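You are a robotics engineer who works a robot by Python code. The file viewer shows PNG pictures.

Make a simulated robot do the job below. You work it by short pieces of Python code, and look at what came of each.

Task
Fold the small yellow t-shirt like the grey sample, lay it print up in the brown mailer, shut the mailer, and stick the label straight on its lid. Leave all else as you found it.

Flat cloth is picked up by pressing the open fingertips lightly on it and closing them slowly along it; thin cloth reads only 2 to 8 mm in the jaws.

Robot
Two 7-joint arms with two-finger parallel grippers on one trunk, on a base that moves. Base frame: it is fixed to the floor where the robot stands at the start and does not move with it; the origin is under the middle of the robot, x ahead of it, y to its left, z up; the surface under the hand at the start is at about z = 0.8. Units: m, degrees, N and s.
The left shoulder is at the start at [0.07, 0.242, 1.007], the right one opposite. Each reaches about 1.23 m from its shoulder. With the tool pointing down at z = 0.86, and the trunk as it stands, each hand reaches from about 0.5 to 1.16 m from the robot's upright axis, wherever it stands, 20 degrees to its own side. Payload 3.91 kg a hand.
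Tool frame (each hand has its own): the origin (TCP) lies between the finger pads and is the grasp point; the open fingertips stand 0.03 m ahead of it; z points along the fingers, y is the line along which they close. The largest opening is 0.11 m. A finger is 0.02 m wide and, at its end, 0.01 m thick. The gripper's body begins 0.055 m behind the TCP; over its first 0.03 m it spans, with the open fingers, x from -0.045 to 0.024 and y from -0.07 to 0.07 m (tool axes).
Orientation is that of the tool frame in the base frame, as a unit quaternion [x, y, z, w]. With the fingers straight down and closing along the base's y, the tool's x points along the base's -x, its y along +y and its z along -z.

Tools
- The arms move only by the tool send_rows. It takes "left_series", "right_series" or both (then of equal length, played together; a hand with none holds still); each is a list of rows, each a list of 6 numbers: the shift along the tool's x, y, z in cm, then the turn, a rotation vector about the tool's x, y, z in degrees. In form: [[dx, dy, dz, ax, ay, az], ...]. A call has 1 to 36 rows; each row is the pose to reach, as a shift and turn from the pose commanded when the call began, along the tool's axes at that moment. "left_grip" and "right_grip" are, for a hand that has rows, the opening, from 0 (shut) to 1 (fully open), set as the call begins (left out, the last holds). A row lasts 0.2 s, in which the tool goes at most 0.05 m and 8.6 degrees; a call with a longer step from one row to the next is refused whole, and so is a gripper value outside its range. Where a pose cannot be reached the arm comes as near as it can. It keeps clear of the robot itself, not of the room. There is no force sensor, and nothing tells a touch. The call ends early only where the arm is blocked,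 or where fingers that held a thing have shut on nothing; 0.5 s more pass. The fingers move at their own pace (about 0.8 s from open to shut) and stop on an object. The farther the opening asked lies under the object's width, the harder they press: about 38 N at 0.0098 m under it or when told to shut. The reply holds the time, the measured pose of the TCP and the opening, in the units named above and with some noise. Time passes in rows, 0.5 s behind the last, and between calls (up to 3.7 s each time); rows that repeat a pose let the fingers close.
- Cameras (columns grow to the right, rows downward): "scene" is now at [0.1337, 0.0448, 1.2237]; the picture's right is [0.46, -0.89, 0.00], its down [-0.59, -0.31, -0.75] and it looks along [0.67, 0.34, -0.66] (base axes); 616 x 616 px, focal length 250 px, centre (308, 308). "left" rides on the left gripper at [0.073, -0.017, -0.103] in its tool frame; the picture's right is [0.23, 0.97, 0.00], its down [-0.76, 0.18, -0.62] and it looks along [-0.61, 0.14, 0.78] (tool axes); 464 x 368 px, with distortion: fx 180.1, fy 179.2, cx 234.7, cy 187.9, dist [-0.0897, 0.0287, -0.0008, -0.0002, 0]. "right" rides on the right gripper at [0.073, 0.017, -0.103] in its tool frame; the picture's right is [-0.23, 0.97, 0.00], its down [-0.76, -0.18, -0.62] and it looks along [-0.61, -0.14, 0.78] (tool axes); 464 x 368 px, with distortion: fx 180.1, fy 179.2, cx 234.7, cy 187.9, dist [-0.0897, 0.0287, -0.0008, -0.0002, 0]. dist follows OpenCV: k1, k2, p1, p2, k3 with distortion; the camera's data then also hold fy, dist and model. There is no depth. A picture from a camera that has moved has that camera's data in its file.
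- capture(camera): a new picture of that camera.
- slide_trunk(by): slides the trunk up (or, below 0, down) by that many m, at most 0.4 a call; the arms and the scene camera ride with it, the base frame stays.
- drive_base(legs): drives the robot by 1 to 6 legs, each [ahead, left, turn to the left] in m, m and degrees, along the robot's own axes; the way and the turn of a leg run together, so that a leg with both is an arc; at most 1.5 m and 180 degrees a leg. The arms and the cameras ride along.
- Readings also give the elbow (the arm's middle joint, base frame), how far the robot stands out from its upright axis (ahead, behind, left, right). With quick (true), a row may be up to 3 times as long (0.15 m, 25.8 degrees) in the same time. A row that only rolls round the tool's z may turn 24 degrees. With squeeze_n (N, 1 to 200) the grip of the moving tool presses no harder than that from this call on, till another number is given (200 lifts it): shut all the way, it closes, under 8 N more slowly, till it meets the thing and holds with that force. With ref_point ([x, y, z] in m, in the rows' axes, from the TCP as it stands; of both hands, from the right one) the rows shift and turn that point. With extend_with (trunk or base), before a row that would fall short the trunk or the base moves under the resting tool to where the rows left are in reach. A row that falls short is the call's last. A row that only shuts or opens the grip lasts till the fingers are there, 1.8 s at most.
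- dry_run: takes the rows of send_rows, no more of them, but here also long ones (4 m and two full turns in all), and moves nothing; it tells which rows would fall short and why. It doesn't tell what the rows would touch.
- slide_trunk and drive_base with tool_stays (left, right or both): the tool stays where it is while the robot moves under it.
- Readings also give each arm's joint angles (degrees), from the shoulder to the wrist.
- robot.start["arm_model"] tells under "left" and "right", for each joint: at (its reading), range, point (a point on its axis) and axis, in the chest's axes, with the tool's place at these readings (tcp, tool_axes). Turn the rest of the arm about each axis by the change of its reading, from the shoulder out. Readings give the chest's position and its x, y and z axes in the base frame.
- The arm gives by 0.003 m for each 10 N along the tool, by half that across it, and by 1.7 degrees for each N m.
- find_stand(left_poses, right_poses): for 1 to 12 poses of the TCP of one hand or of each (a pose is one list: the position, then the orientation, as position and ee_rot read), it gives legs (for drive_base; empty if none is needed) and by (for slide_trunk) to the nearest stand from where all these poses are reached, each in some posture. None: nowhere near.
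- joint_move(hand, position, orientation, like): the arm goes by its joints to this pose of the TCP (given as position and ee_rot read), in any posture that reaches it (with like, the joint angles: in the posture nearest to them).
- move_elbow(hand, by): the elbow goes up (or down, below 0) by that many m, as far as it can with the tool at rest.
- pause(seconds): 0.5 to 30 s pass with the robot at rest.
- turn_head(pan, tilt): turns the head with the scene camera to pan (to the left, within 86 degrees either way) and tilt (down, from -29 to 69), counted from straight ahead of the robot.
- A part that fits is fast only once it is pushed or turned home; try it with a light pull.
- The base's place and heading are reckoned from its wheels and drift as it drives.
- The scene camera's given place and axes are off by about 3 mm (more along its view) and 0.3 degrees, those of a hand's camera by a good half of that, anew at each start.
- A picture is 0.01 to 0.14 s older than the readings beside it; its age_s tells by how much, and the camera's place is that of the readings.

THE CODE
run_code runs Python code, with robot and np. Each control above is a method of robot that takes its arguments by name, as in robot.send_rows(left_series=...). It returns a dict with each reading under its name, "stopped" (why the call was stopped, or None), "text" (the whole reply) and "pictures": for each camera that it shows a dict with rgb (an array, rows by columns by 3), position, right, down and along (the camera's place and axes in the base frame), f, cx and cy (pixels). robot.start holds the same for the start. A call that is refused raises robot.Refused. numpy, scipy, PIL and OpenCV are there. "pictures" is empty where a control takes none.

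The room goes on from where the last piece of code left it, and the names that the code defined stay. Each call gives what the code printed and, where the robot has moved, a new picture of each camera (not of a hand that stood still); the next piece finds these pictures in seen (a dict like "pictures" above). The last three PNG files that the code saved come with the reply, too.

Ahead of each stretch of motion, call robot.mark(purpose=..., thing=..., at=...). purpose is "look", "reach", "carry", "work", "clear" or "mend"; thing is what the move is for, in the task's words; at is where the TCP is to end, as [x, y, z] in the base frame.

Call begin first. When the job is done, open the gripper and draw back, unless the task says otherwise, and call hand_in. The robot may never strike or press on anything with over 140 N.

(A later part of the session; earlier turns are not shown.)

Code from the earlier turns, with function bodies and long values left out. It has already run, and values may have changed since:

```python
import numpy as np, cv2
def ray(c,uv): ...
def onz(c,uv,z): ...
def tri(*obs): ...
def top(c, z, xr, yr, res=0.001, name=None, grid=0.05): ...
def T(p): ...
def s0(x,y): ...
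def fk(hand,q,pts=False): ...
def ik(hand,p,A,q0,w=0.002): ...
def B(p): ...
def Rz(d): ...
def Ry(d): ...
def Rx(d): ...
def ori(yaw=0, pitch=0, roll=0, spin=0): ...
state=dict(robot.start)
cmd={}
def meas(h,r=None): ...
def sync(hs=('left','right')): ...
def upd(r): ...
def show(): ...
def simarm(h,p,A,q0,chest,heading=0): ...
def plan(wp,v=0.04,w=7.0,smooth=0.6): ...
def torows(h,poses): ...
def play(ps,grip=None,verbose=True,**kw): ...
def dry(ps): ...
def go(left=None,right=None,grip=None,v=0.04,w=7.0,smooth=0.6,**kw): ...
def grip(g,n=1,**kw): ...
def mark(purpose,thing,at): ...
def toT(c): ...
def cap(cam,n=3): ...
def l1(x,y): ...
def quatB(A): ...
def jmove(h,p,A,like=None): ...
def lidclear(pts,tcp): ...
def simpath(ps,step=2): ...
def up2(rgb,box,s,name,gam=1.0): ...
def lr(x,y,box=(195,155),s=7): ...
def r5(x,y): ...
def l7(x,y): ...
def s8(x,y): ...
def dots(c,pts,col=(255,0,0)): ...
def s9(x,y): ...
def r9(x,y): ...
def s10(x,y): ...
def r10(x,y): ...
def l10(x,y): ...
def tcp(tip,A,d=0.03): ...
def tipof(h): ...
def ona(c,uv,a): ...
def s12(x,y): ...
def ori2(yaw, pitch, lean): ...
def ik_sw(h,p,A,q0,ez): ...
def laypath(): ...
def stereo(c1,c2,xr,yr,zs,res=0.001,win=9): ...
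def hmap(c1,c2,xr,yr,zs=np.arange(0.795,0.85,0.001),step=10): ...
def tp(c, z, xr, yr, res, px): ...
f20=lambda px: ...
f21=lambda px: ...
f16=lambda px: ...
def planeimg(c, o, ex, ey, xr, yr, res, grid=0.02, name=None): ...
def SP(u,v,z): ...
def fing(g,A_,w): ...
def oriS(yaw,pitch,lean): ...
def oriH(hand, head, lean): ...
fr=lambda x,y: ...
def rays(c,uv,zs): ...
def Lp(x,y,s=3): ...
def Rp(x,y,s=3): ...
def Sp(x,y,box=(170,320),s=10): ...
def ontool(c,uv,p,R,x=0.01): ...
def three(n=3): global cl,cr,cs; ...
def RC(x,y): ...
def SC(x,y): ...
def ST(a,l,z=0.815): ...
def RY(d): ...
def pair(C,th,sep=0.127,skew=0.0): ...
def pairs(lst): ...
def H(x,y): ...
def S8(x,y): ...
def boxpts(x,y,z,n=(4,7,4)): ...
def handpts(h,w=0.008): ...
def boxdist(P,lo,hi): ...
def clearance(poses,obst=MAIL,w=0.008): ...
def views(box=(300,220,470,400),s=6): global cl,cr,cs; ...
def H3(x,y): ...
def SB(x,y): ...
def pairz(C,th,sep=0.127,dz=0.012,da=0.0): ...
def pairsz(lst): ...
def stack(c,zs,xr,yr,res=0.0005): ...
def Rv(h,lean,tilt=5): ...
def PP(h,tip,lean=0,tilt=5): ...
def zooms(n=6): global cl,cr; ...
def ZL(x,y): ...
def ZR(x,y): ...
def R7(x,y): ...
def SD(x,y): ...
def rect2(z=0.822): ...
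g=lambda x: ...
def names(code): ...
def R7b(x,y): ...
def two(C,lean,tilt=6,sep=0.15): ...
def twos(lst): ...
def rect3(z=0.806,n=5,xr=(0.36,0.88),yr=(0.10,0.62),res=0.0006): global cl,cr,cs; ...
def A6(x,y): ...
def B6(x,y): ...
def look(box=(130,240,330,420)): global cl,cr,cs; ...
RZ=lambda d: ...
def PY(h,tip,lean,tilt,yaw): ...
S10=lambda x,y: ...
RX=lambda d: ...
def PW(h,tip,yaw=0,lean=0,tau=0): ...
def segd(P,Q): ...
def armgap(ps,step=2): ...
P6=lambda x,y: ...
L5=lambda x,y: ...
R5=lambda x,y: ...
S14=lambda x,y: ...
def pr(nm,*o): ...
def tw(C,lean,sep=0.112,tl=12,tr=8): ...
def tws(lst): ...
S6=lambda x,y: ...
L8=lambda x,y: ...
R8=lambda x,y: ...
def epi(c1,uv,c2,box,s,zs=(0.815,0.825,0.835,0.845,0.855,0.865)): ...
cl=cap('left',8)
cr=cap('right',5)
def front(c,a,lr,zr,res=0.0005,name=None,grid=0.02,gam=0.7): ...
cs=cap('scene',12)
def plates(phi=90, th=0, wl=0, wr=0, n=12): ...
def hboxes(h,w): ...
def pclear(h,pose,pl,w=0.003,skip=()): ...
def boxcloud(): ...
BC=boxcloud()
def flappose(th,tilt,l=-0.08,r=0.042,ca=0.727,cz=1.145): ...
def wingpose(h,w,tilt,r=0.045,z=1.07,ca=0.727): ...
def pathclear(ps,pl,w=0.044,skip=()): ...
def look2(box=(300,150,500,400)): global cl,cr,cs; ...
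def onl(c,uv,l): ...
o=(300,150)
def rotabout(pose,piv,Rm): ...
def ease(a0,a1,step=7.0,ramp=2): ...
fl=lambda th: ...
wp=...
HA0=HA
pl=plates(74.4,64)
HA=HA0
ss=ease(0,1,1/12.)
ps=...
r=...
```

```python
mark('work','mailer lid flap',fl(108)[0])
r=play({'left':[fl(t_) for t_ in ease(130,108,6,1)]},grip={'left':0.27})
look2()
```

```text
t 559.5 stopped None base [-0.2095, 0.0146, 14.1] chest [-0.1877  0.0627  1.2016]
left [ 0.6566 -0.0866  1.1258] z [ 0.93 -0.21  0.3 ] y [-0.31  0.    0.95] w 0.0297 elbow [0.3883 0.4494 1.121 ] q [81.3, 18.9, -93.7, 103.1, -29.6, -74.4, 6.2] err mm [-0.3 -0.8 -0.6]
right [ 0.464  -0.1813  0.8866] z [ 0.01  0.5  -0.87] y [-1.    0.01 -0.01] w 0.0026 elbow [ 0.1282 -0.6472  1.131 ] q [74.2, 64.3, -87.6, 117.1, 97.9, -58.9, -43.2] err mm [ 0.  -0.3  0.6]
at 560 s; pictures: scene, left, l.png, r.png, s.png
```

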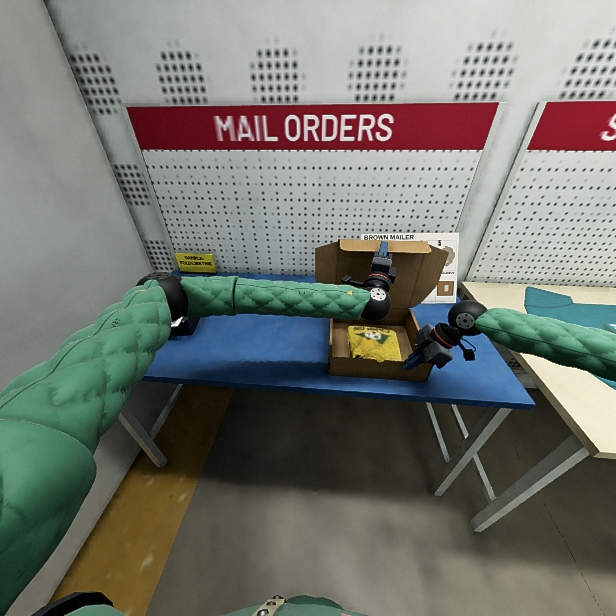

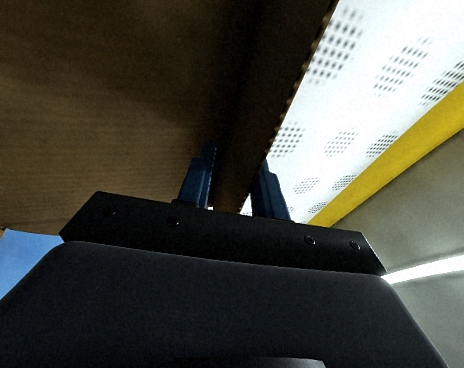

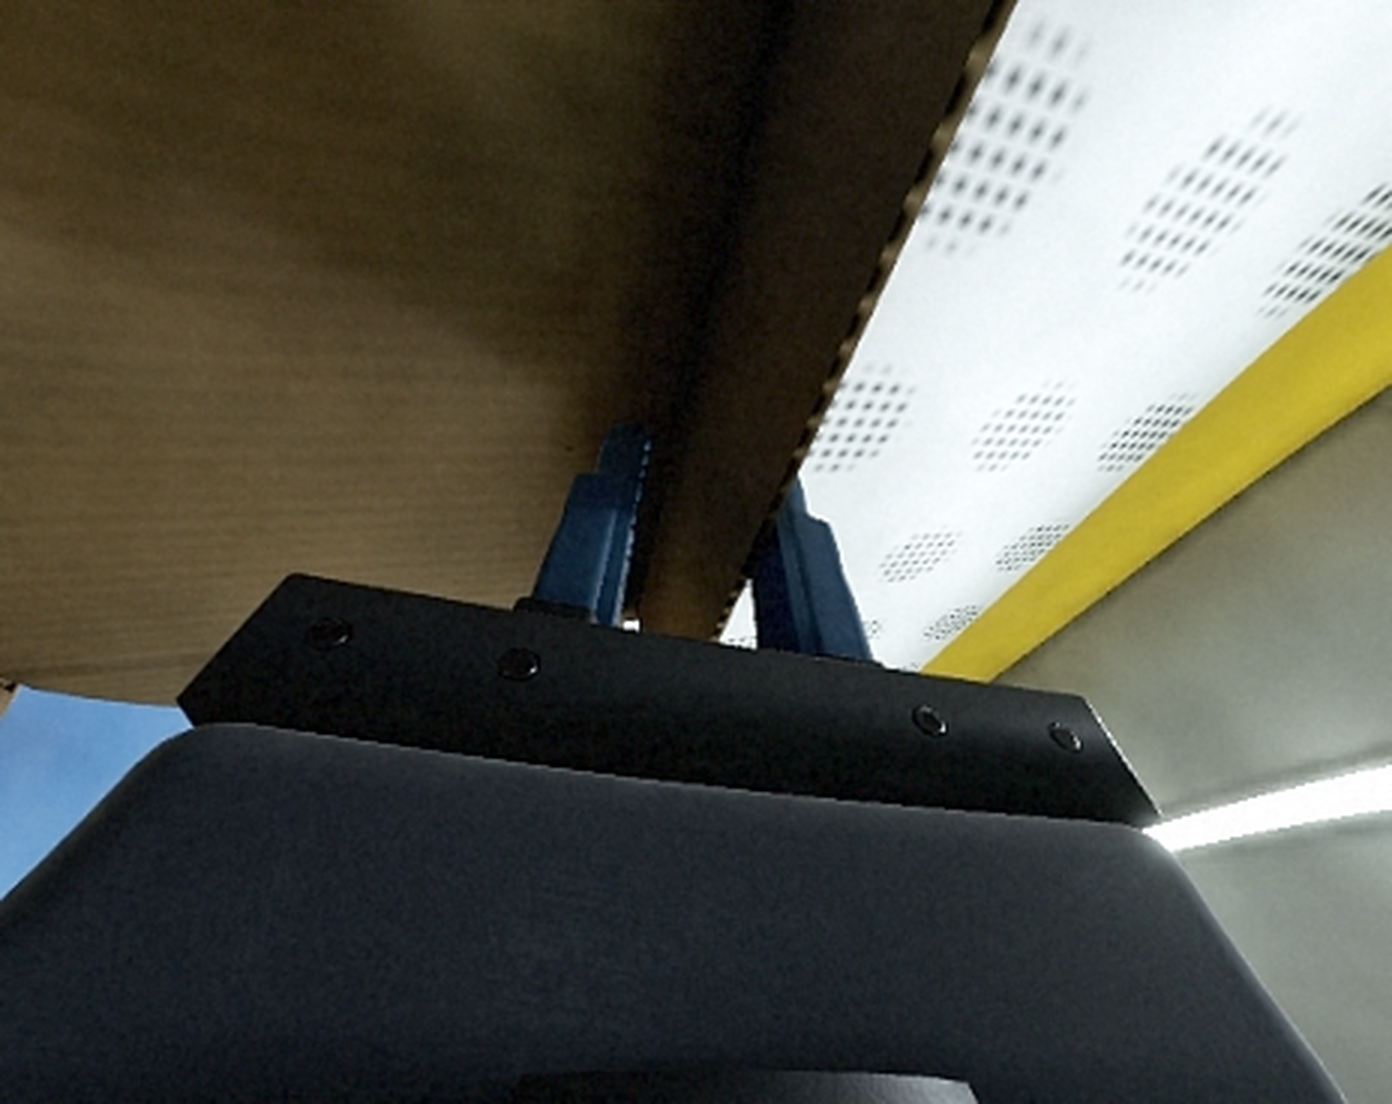

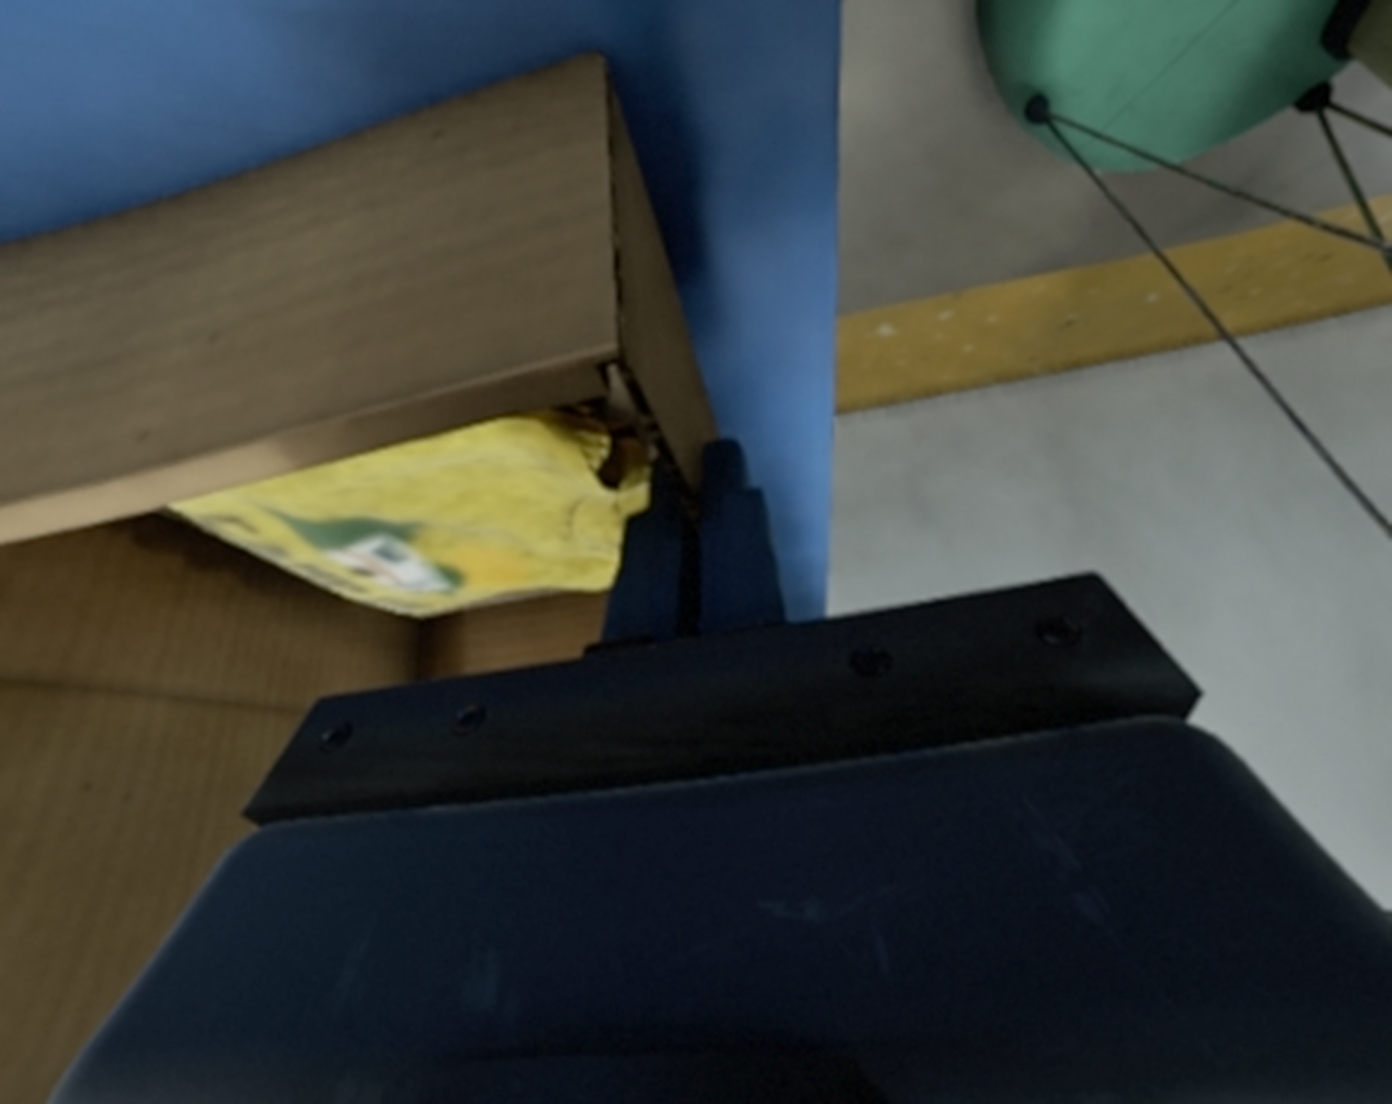

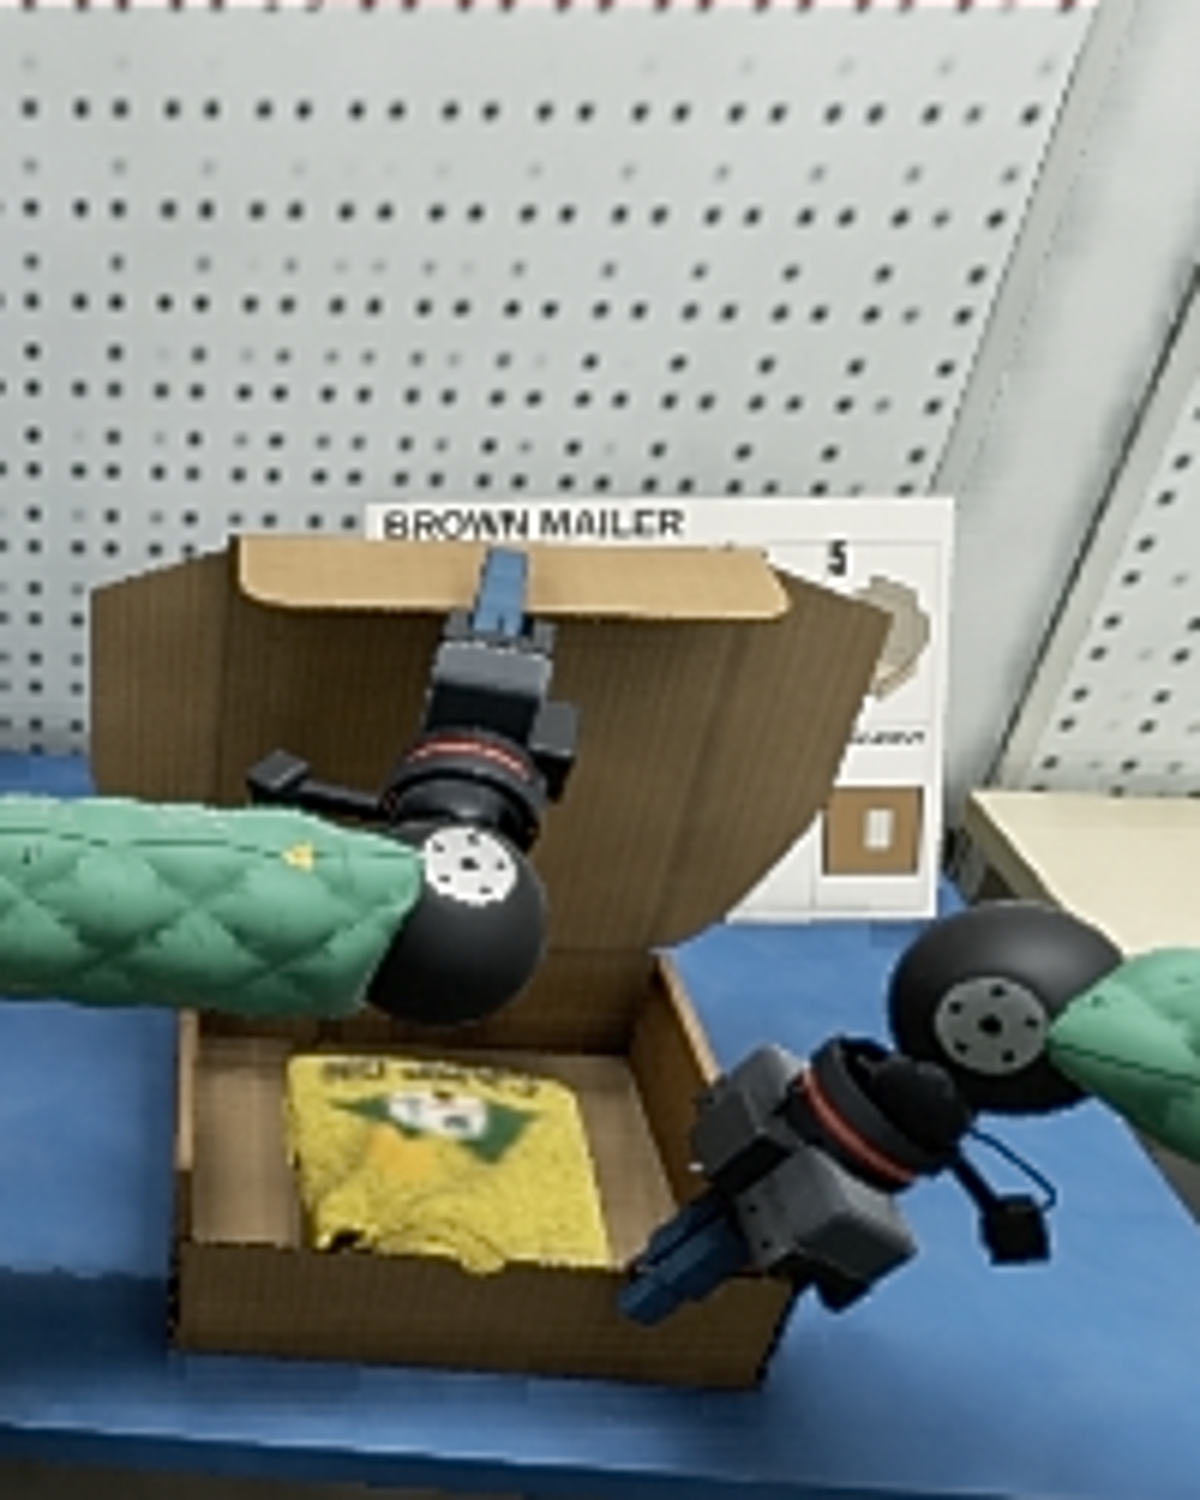

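```python
mark('clear','mailer lid flap',cmd['left'][0])
r=play({'left':[cmd['left']]},grip={'left':0.85})
look2()
```

```text
t 560.3 stopped None base [-0.2095, 0.0146, 14.1] chest [-0.1873  0.0627  1.2016]
left [ 0.6561 -0.087   1.1258] z [ 0.93 -0.21  0.3 ] y [-0.31 -0.    0.95] w 0.0941 elbow [0.388  0.4485 1.121 ] q [81.3, 18.9, -93.7, 103.1, -29.9, -74.5, 6.1] err mm [-0.7 -1.3 -0.6]
right [ 0.464  -0.1812  0.8865] z [ 0.    0.5  -0.87] y [-1.  0. -0.] w 0.0026 elbow [ 0.1282 -0.6472  1.131 ] q [74.2, 64.3, -87.6, 117.1, 98.0, -58.9, -43.3] err mm [ 0.  -0.2  0.5]
at 560 s; pictures: scene, left, l.png, r.png, s.png
```

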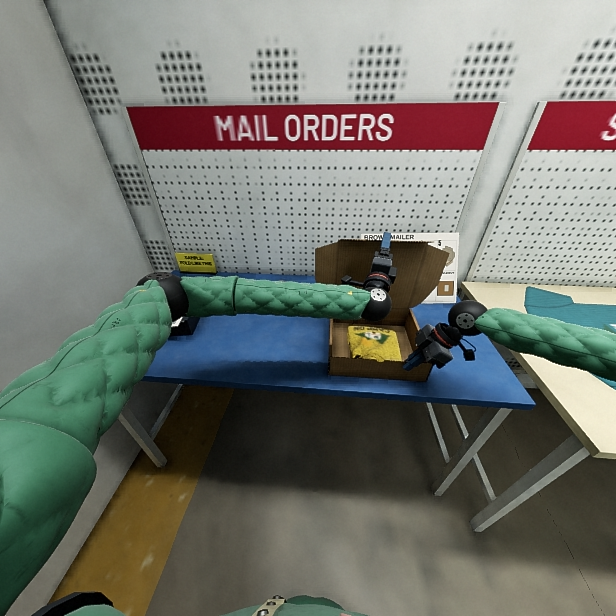

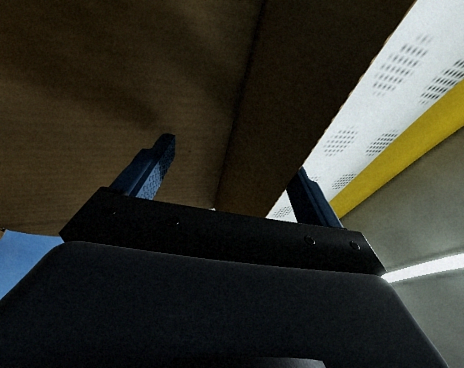

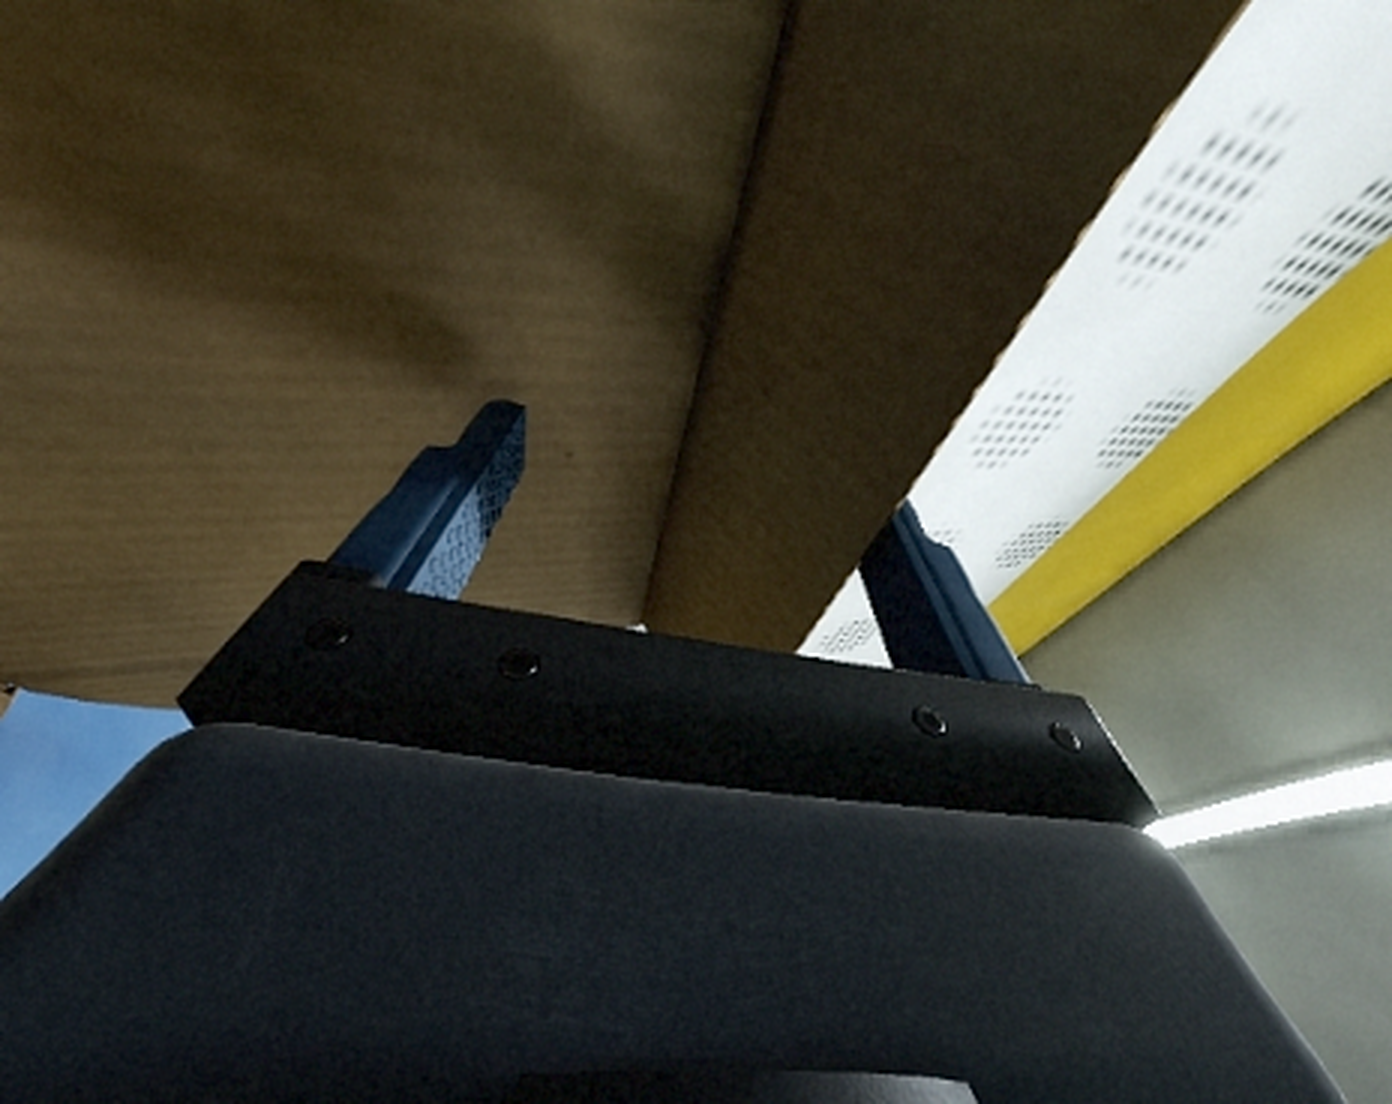

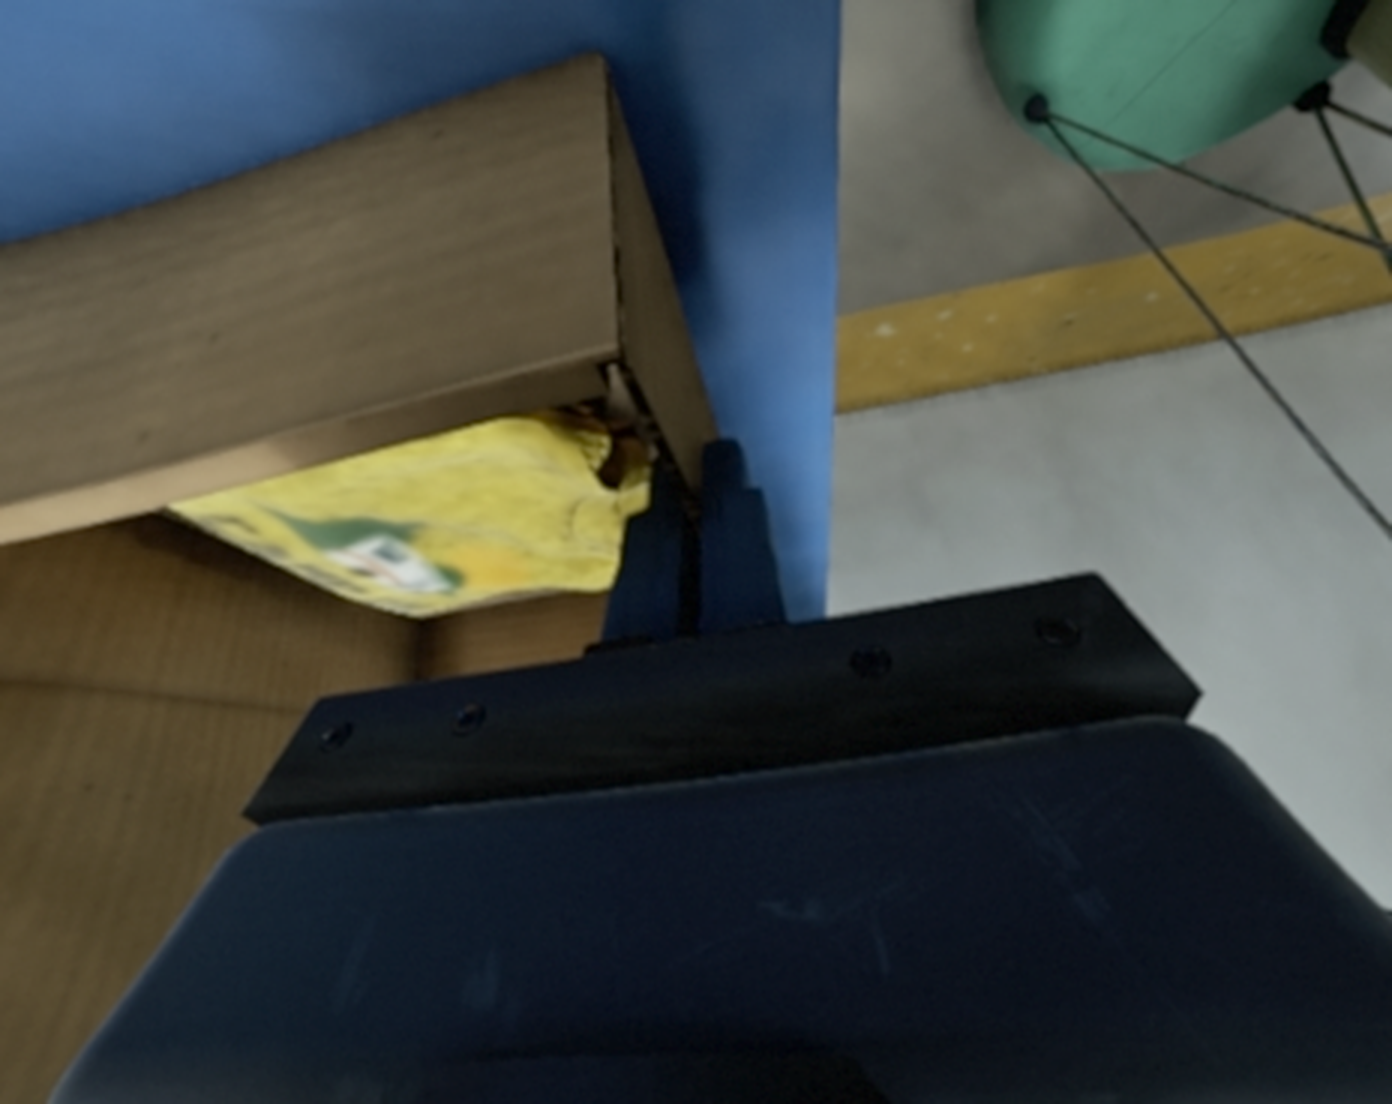

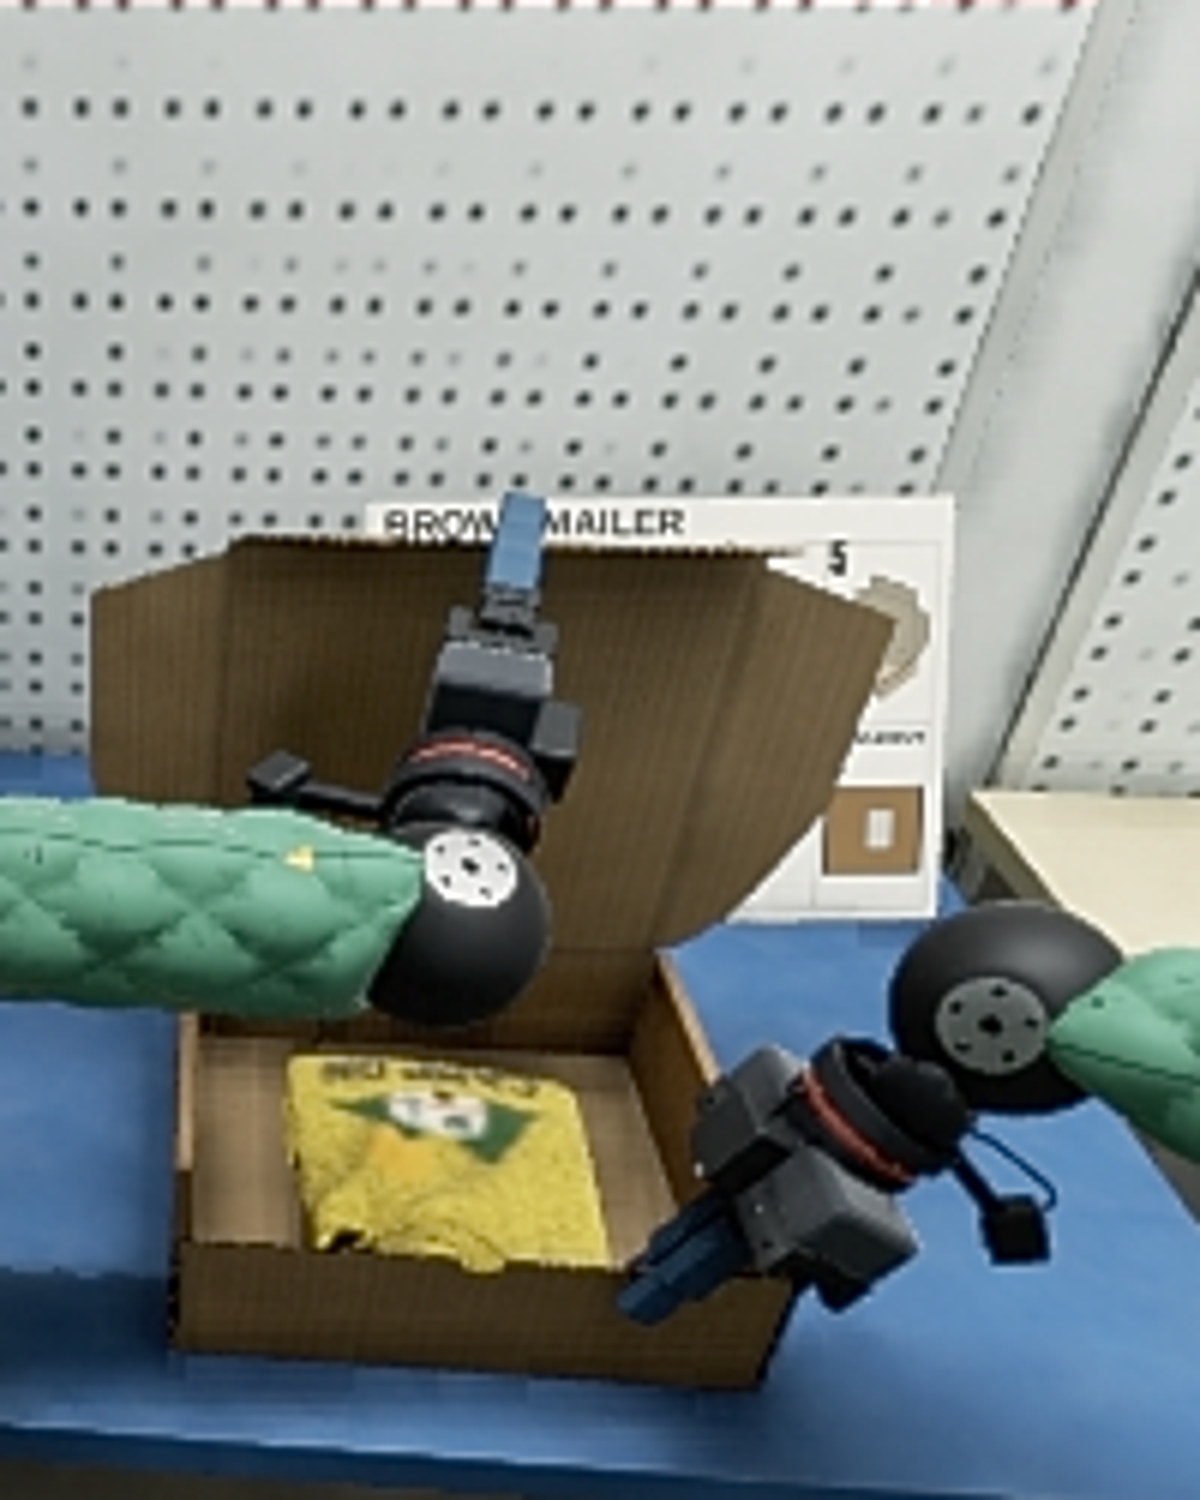

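```python
def flapang(c,uv,ca=0.7225,cz=1.146,L=0.076):
    v=ray(c,uv); p=c['position']; 
    # intersect with cylinder about crease
    d=np.array([p[0]-ca,p[2]-cz]); vv=np.array([v[0],v[2]]); A_=vv@vv; B_=2*d@vv; C_=d@d-L*L; D=B_*B_-4*A_*C_
    if D<0: return None
    out=[]
    for s in ((-B_-np.sqrt(D))/(2*A_),(-B_+np.sqrt(D))/(2*A_)):
        q=p+s*v; out.append((round(float(np.degrees(np.arctan2(ca-q[0],q[2]-cz))),1),round(float(q[1]),3)))
    return out
for uv in ((1250,2),(1050,280),(905,500),(800,650)): print(flapang(cl,H3(*uv)))
print('scene',flapang(cs,Sp(680,551,o,6),0.7275))
p,A=meas('left'); print('upper finger face angle', 108-np.degrees(np.arcsin(0.047/0.076)))
print('crease',[np.round(onz(cl,H3(*uv),1.1445),4) for uv in ((790,5),(710,340),(648,615))])
up2(cl['rgb'],(250,120,350,230),10,'l.png',0.55)
```

```text
[(69.8, 0.015), (31.9, 0.019)]
[(70.5, -0.018), (30.8, -0.029)]
[(68.2, -0.073), (34.2, -0.104)]
[(66.9, -0.15), (35.9, -0.204)]
scene [(70.7, -0.164), (-110.8, -0.211)]
upper finger face angle 69.79907716915898
crease [array([0.7269, 0.0009, 1.1445]), array([ 0.725 , -0.0764,  1.1445]), array([ 0.7181, -0.2229,  1.1445])]
at 560 s; pictures: l.png
```

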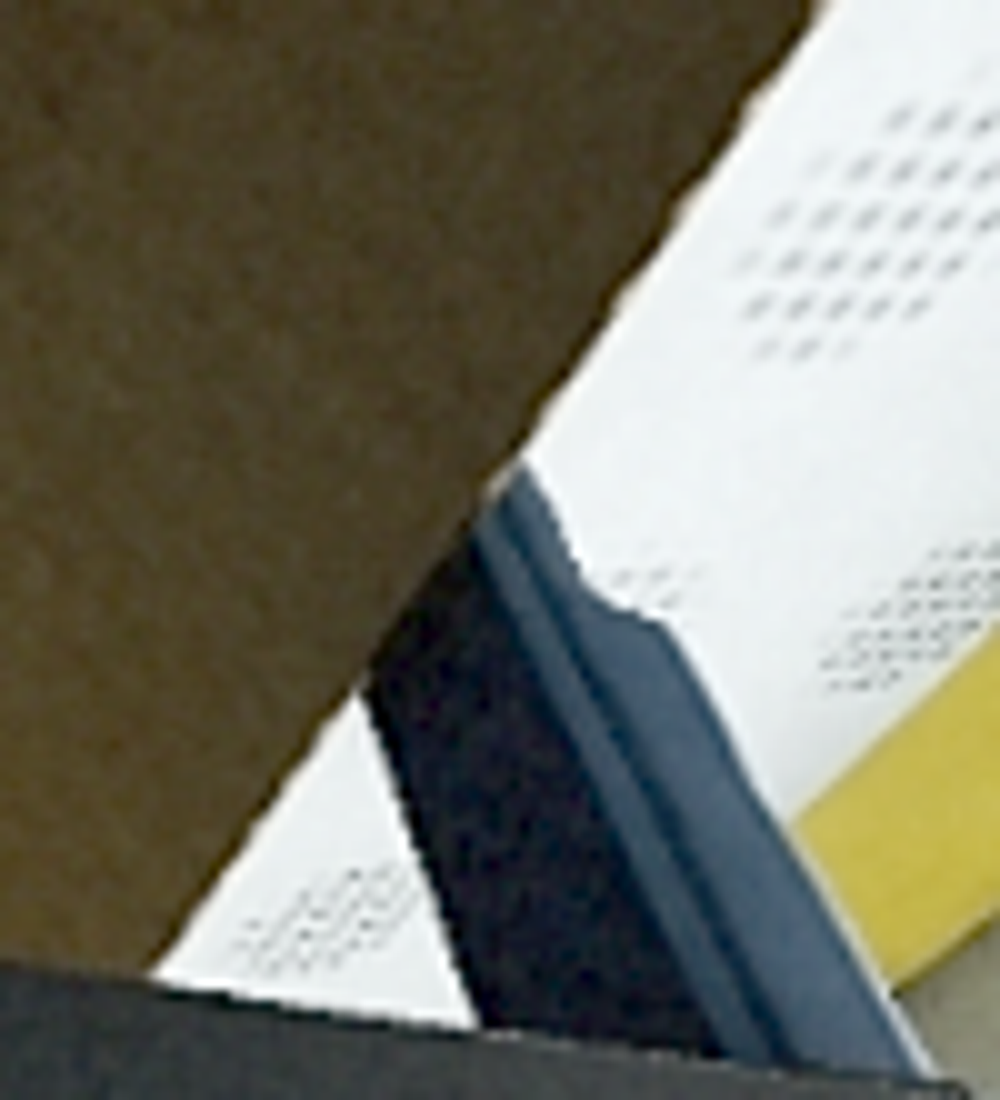

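```python
tgt=PP('left',(0.655,-0.055,1.165),88,16)
mark('clear','mailer lid flap',tgt[0])
r=go(left=[tgt],v=0.02,w=6)
look2()
```

```text
t 562.0 stopped None base [-0.2095, 0.0145, 14.1] chest [-0.1876  0.0633  1.2014]
left [ 0.626  -0.0474  1.1655] z [ 0.96 -0.28 -0.03] y [0.03 0.   1.  ] w 0.0941 elbow [0.3754 0.5052 1.168 ] q [86.0, 25.2, -88.3, 113.0, -1.6, -71.6, -1.3] err mm [-0.1 -0.6 -0.5]
right [ 0.464  -0.1813  0.8865] z [ 0.01  0.5  -0.87] y [-1.    0.01 -0.01] w 0.0026 elbow [ 0.1282 -0.6472  1.131 ] q [74.2, 64.3, -87.6, 117.0, 98.0, -59.0, -43.4] err mm [ 0.  -0.3  0.5]
at 562 s; pictures: scene, left, l.png, r.png, s.png
```

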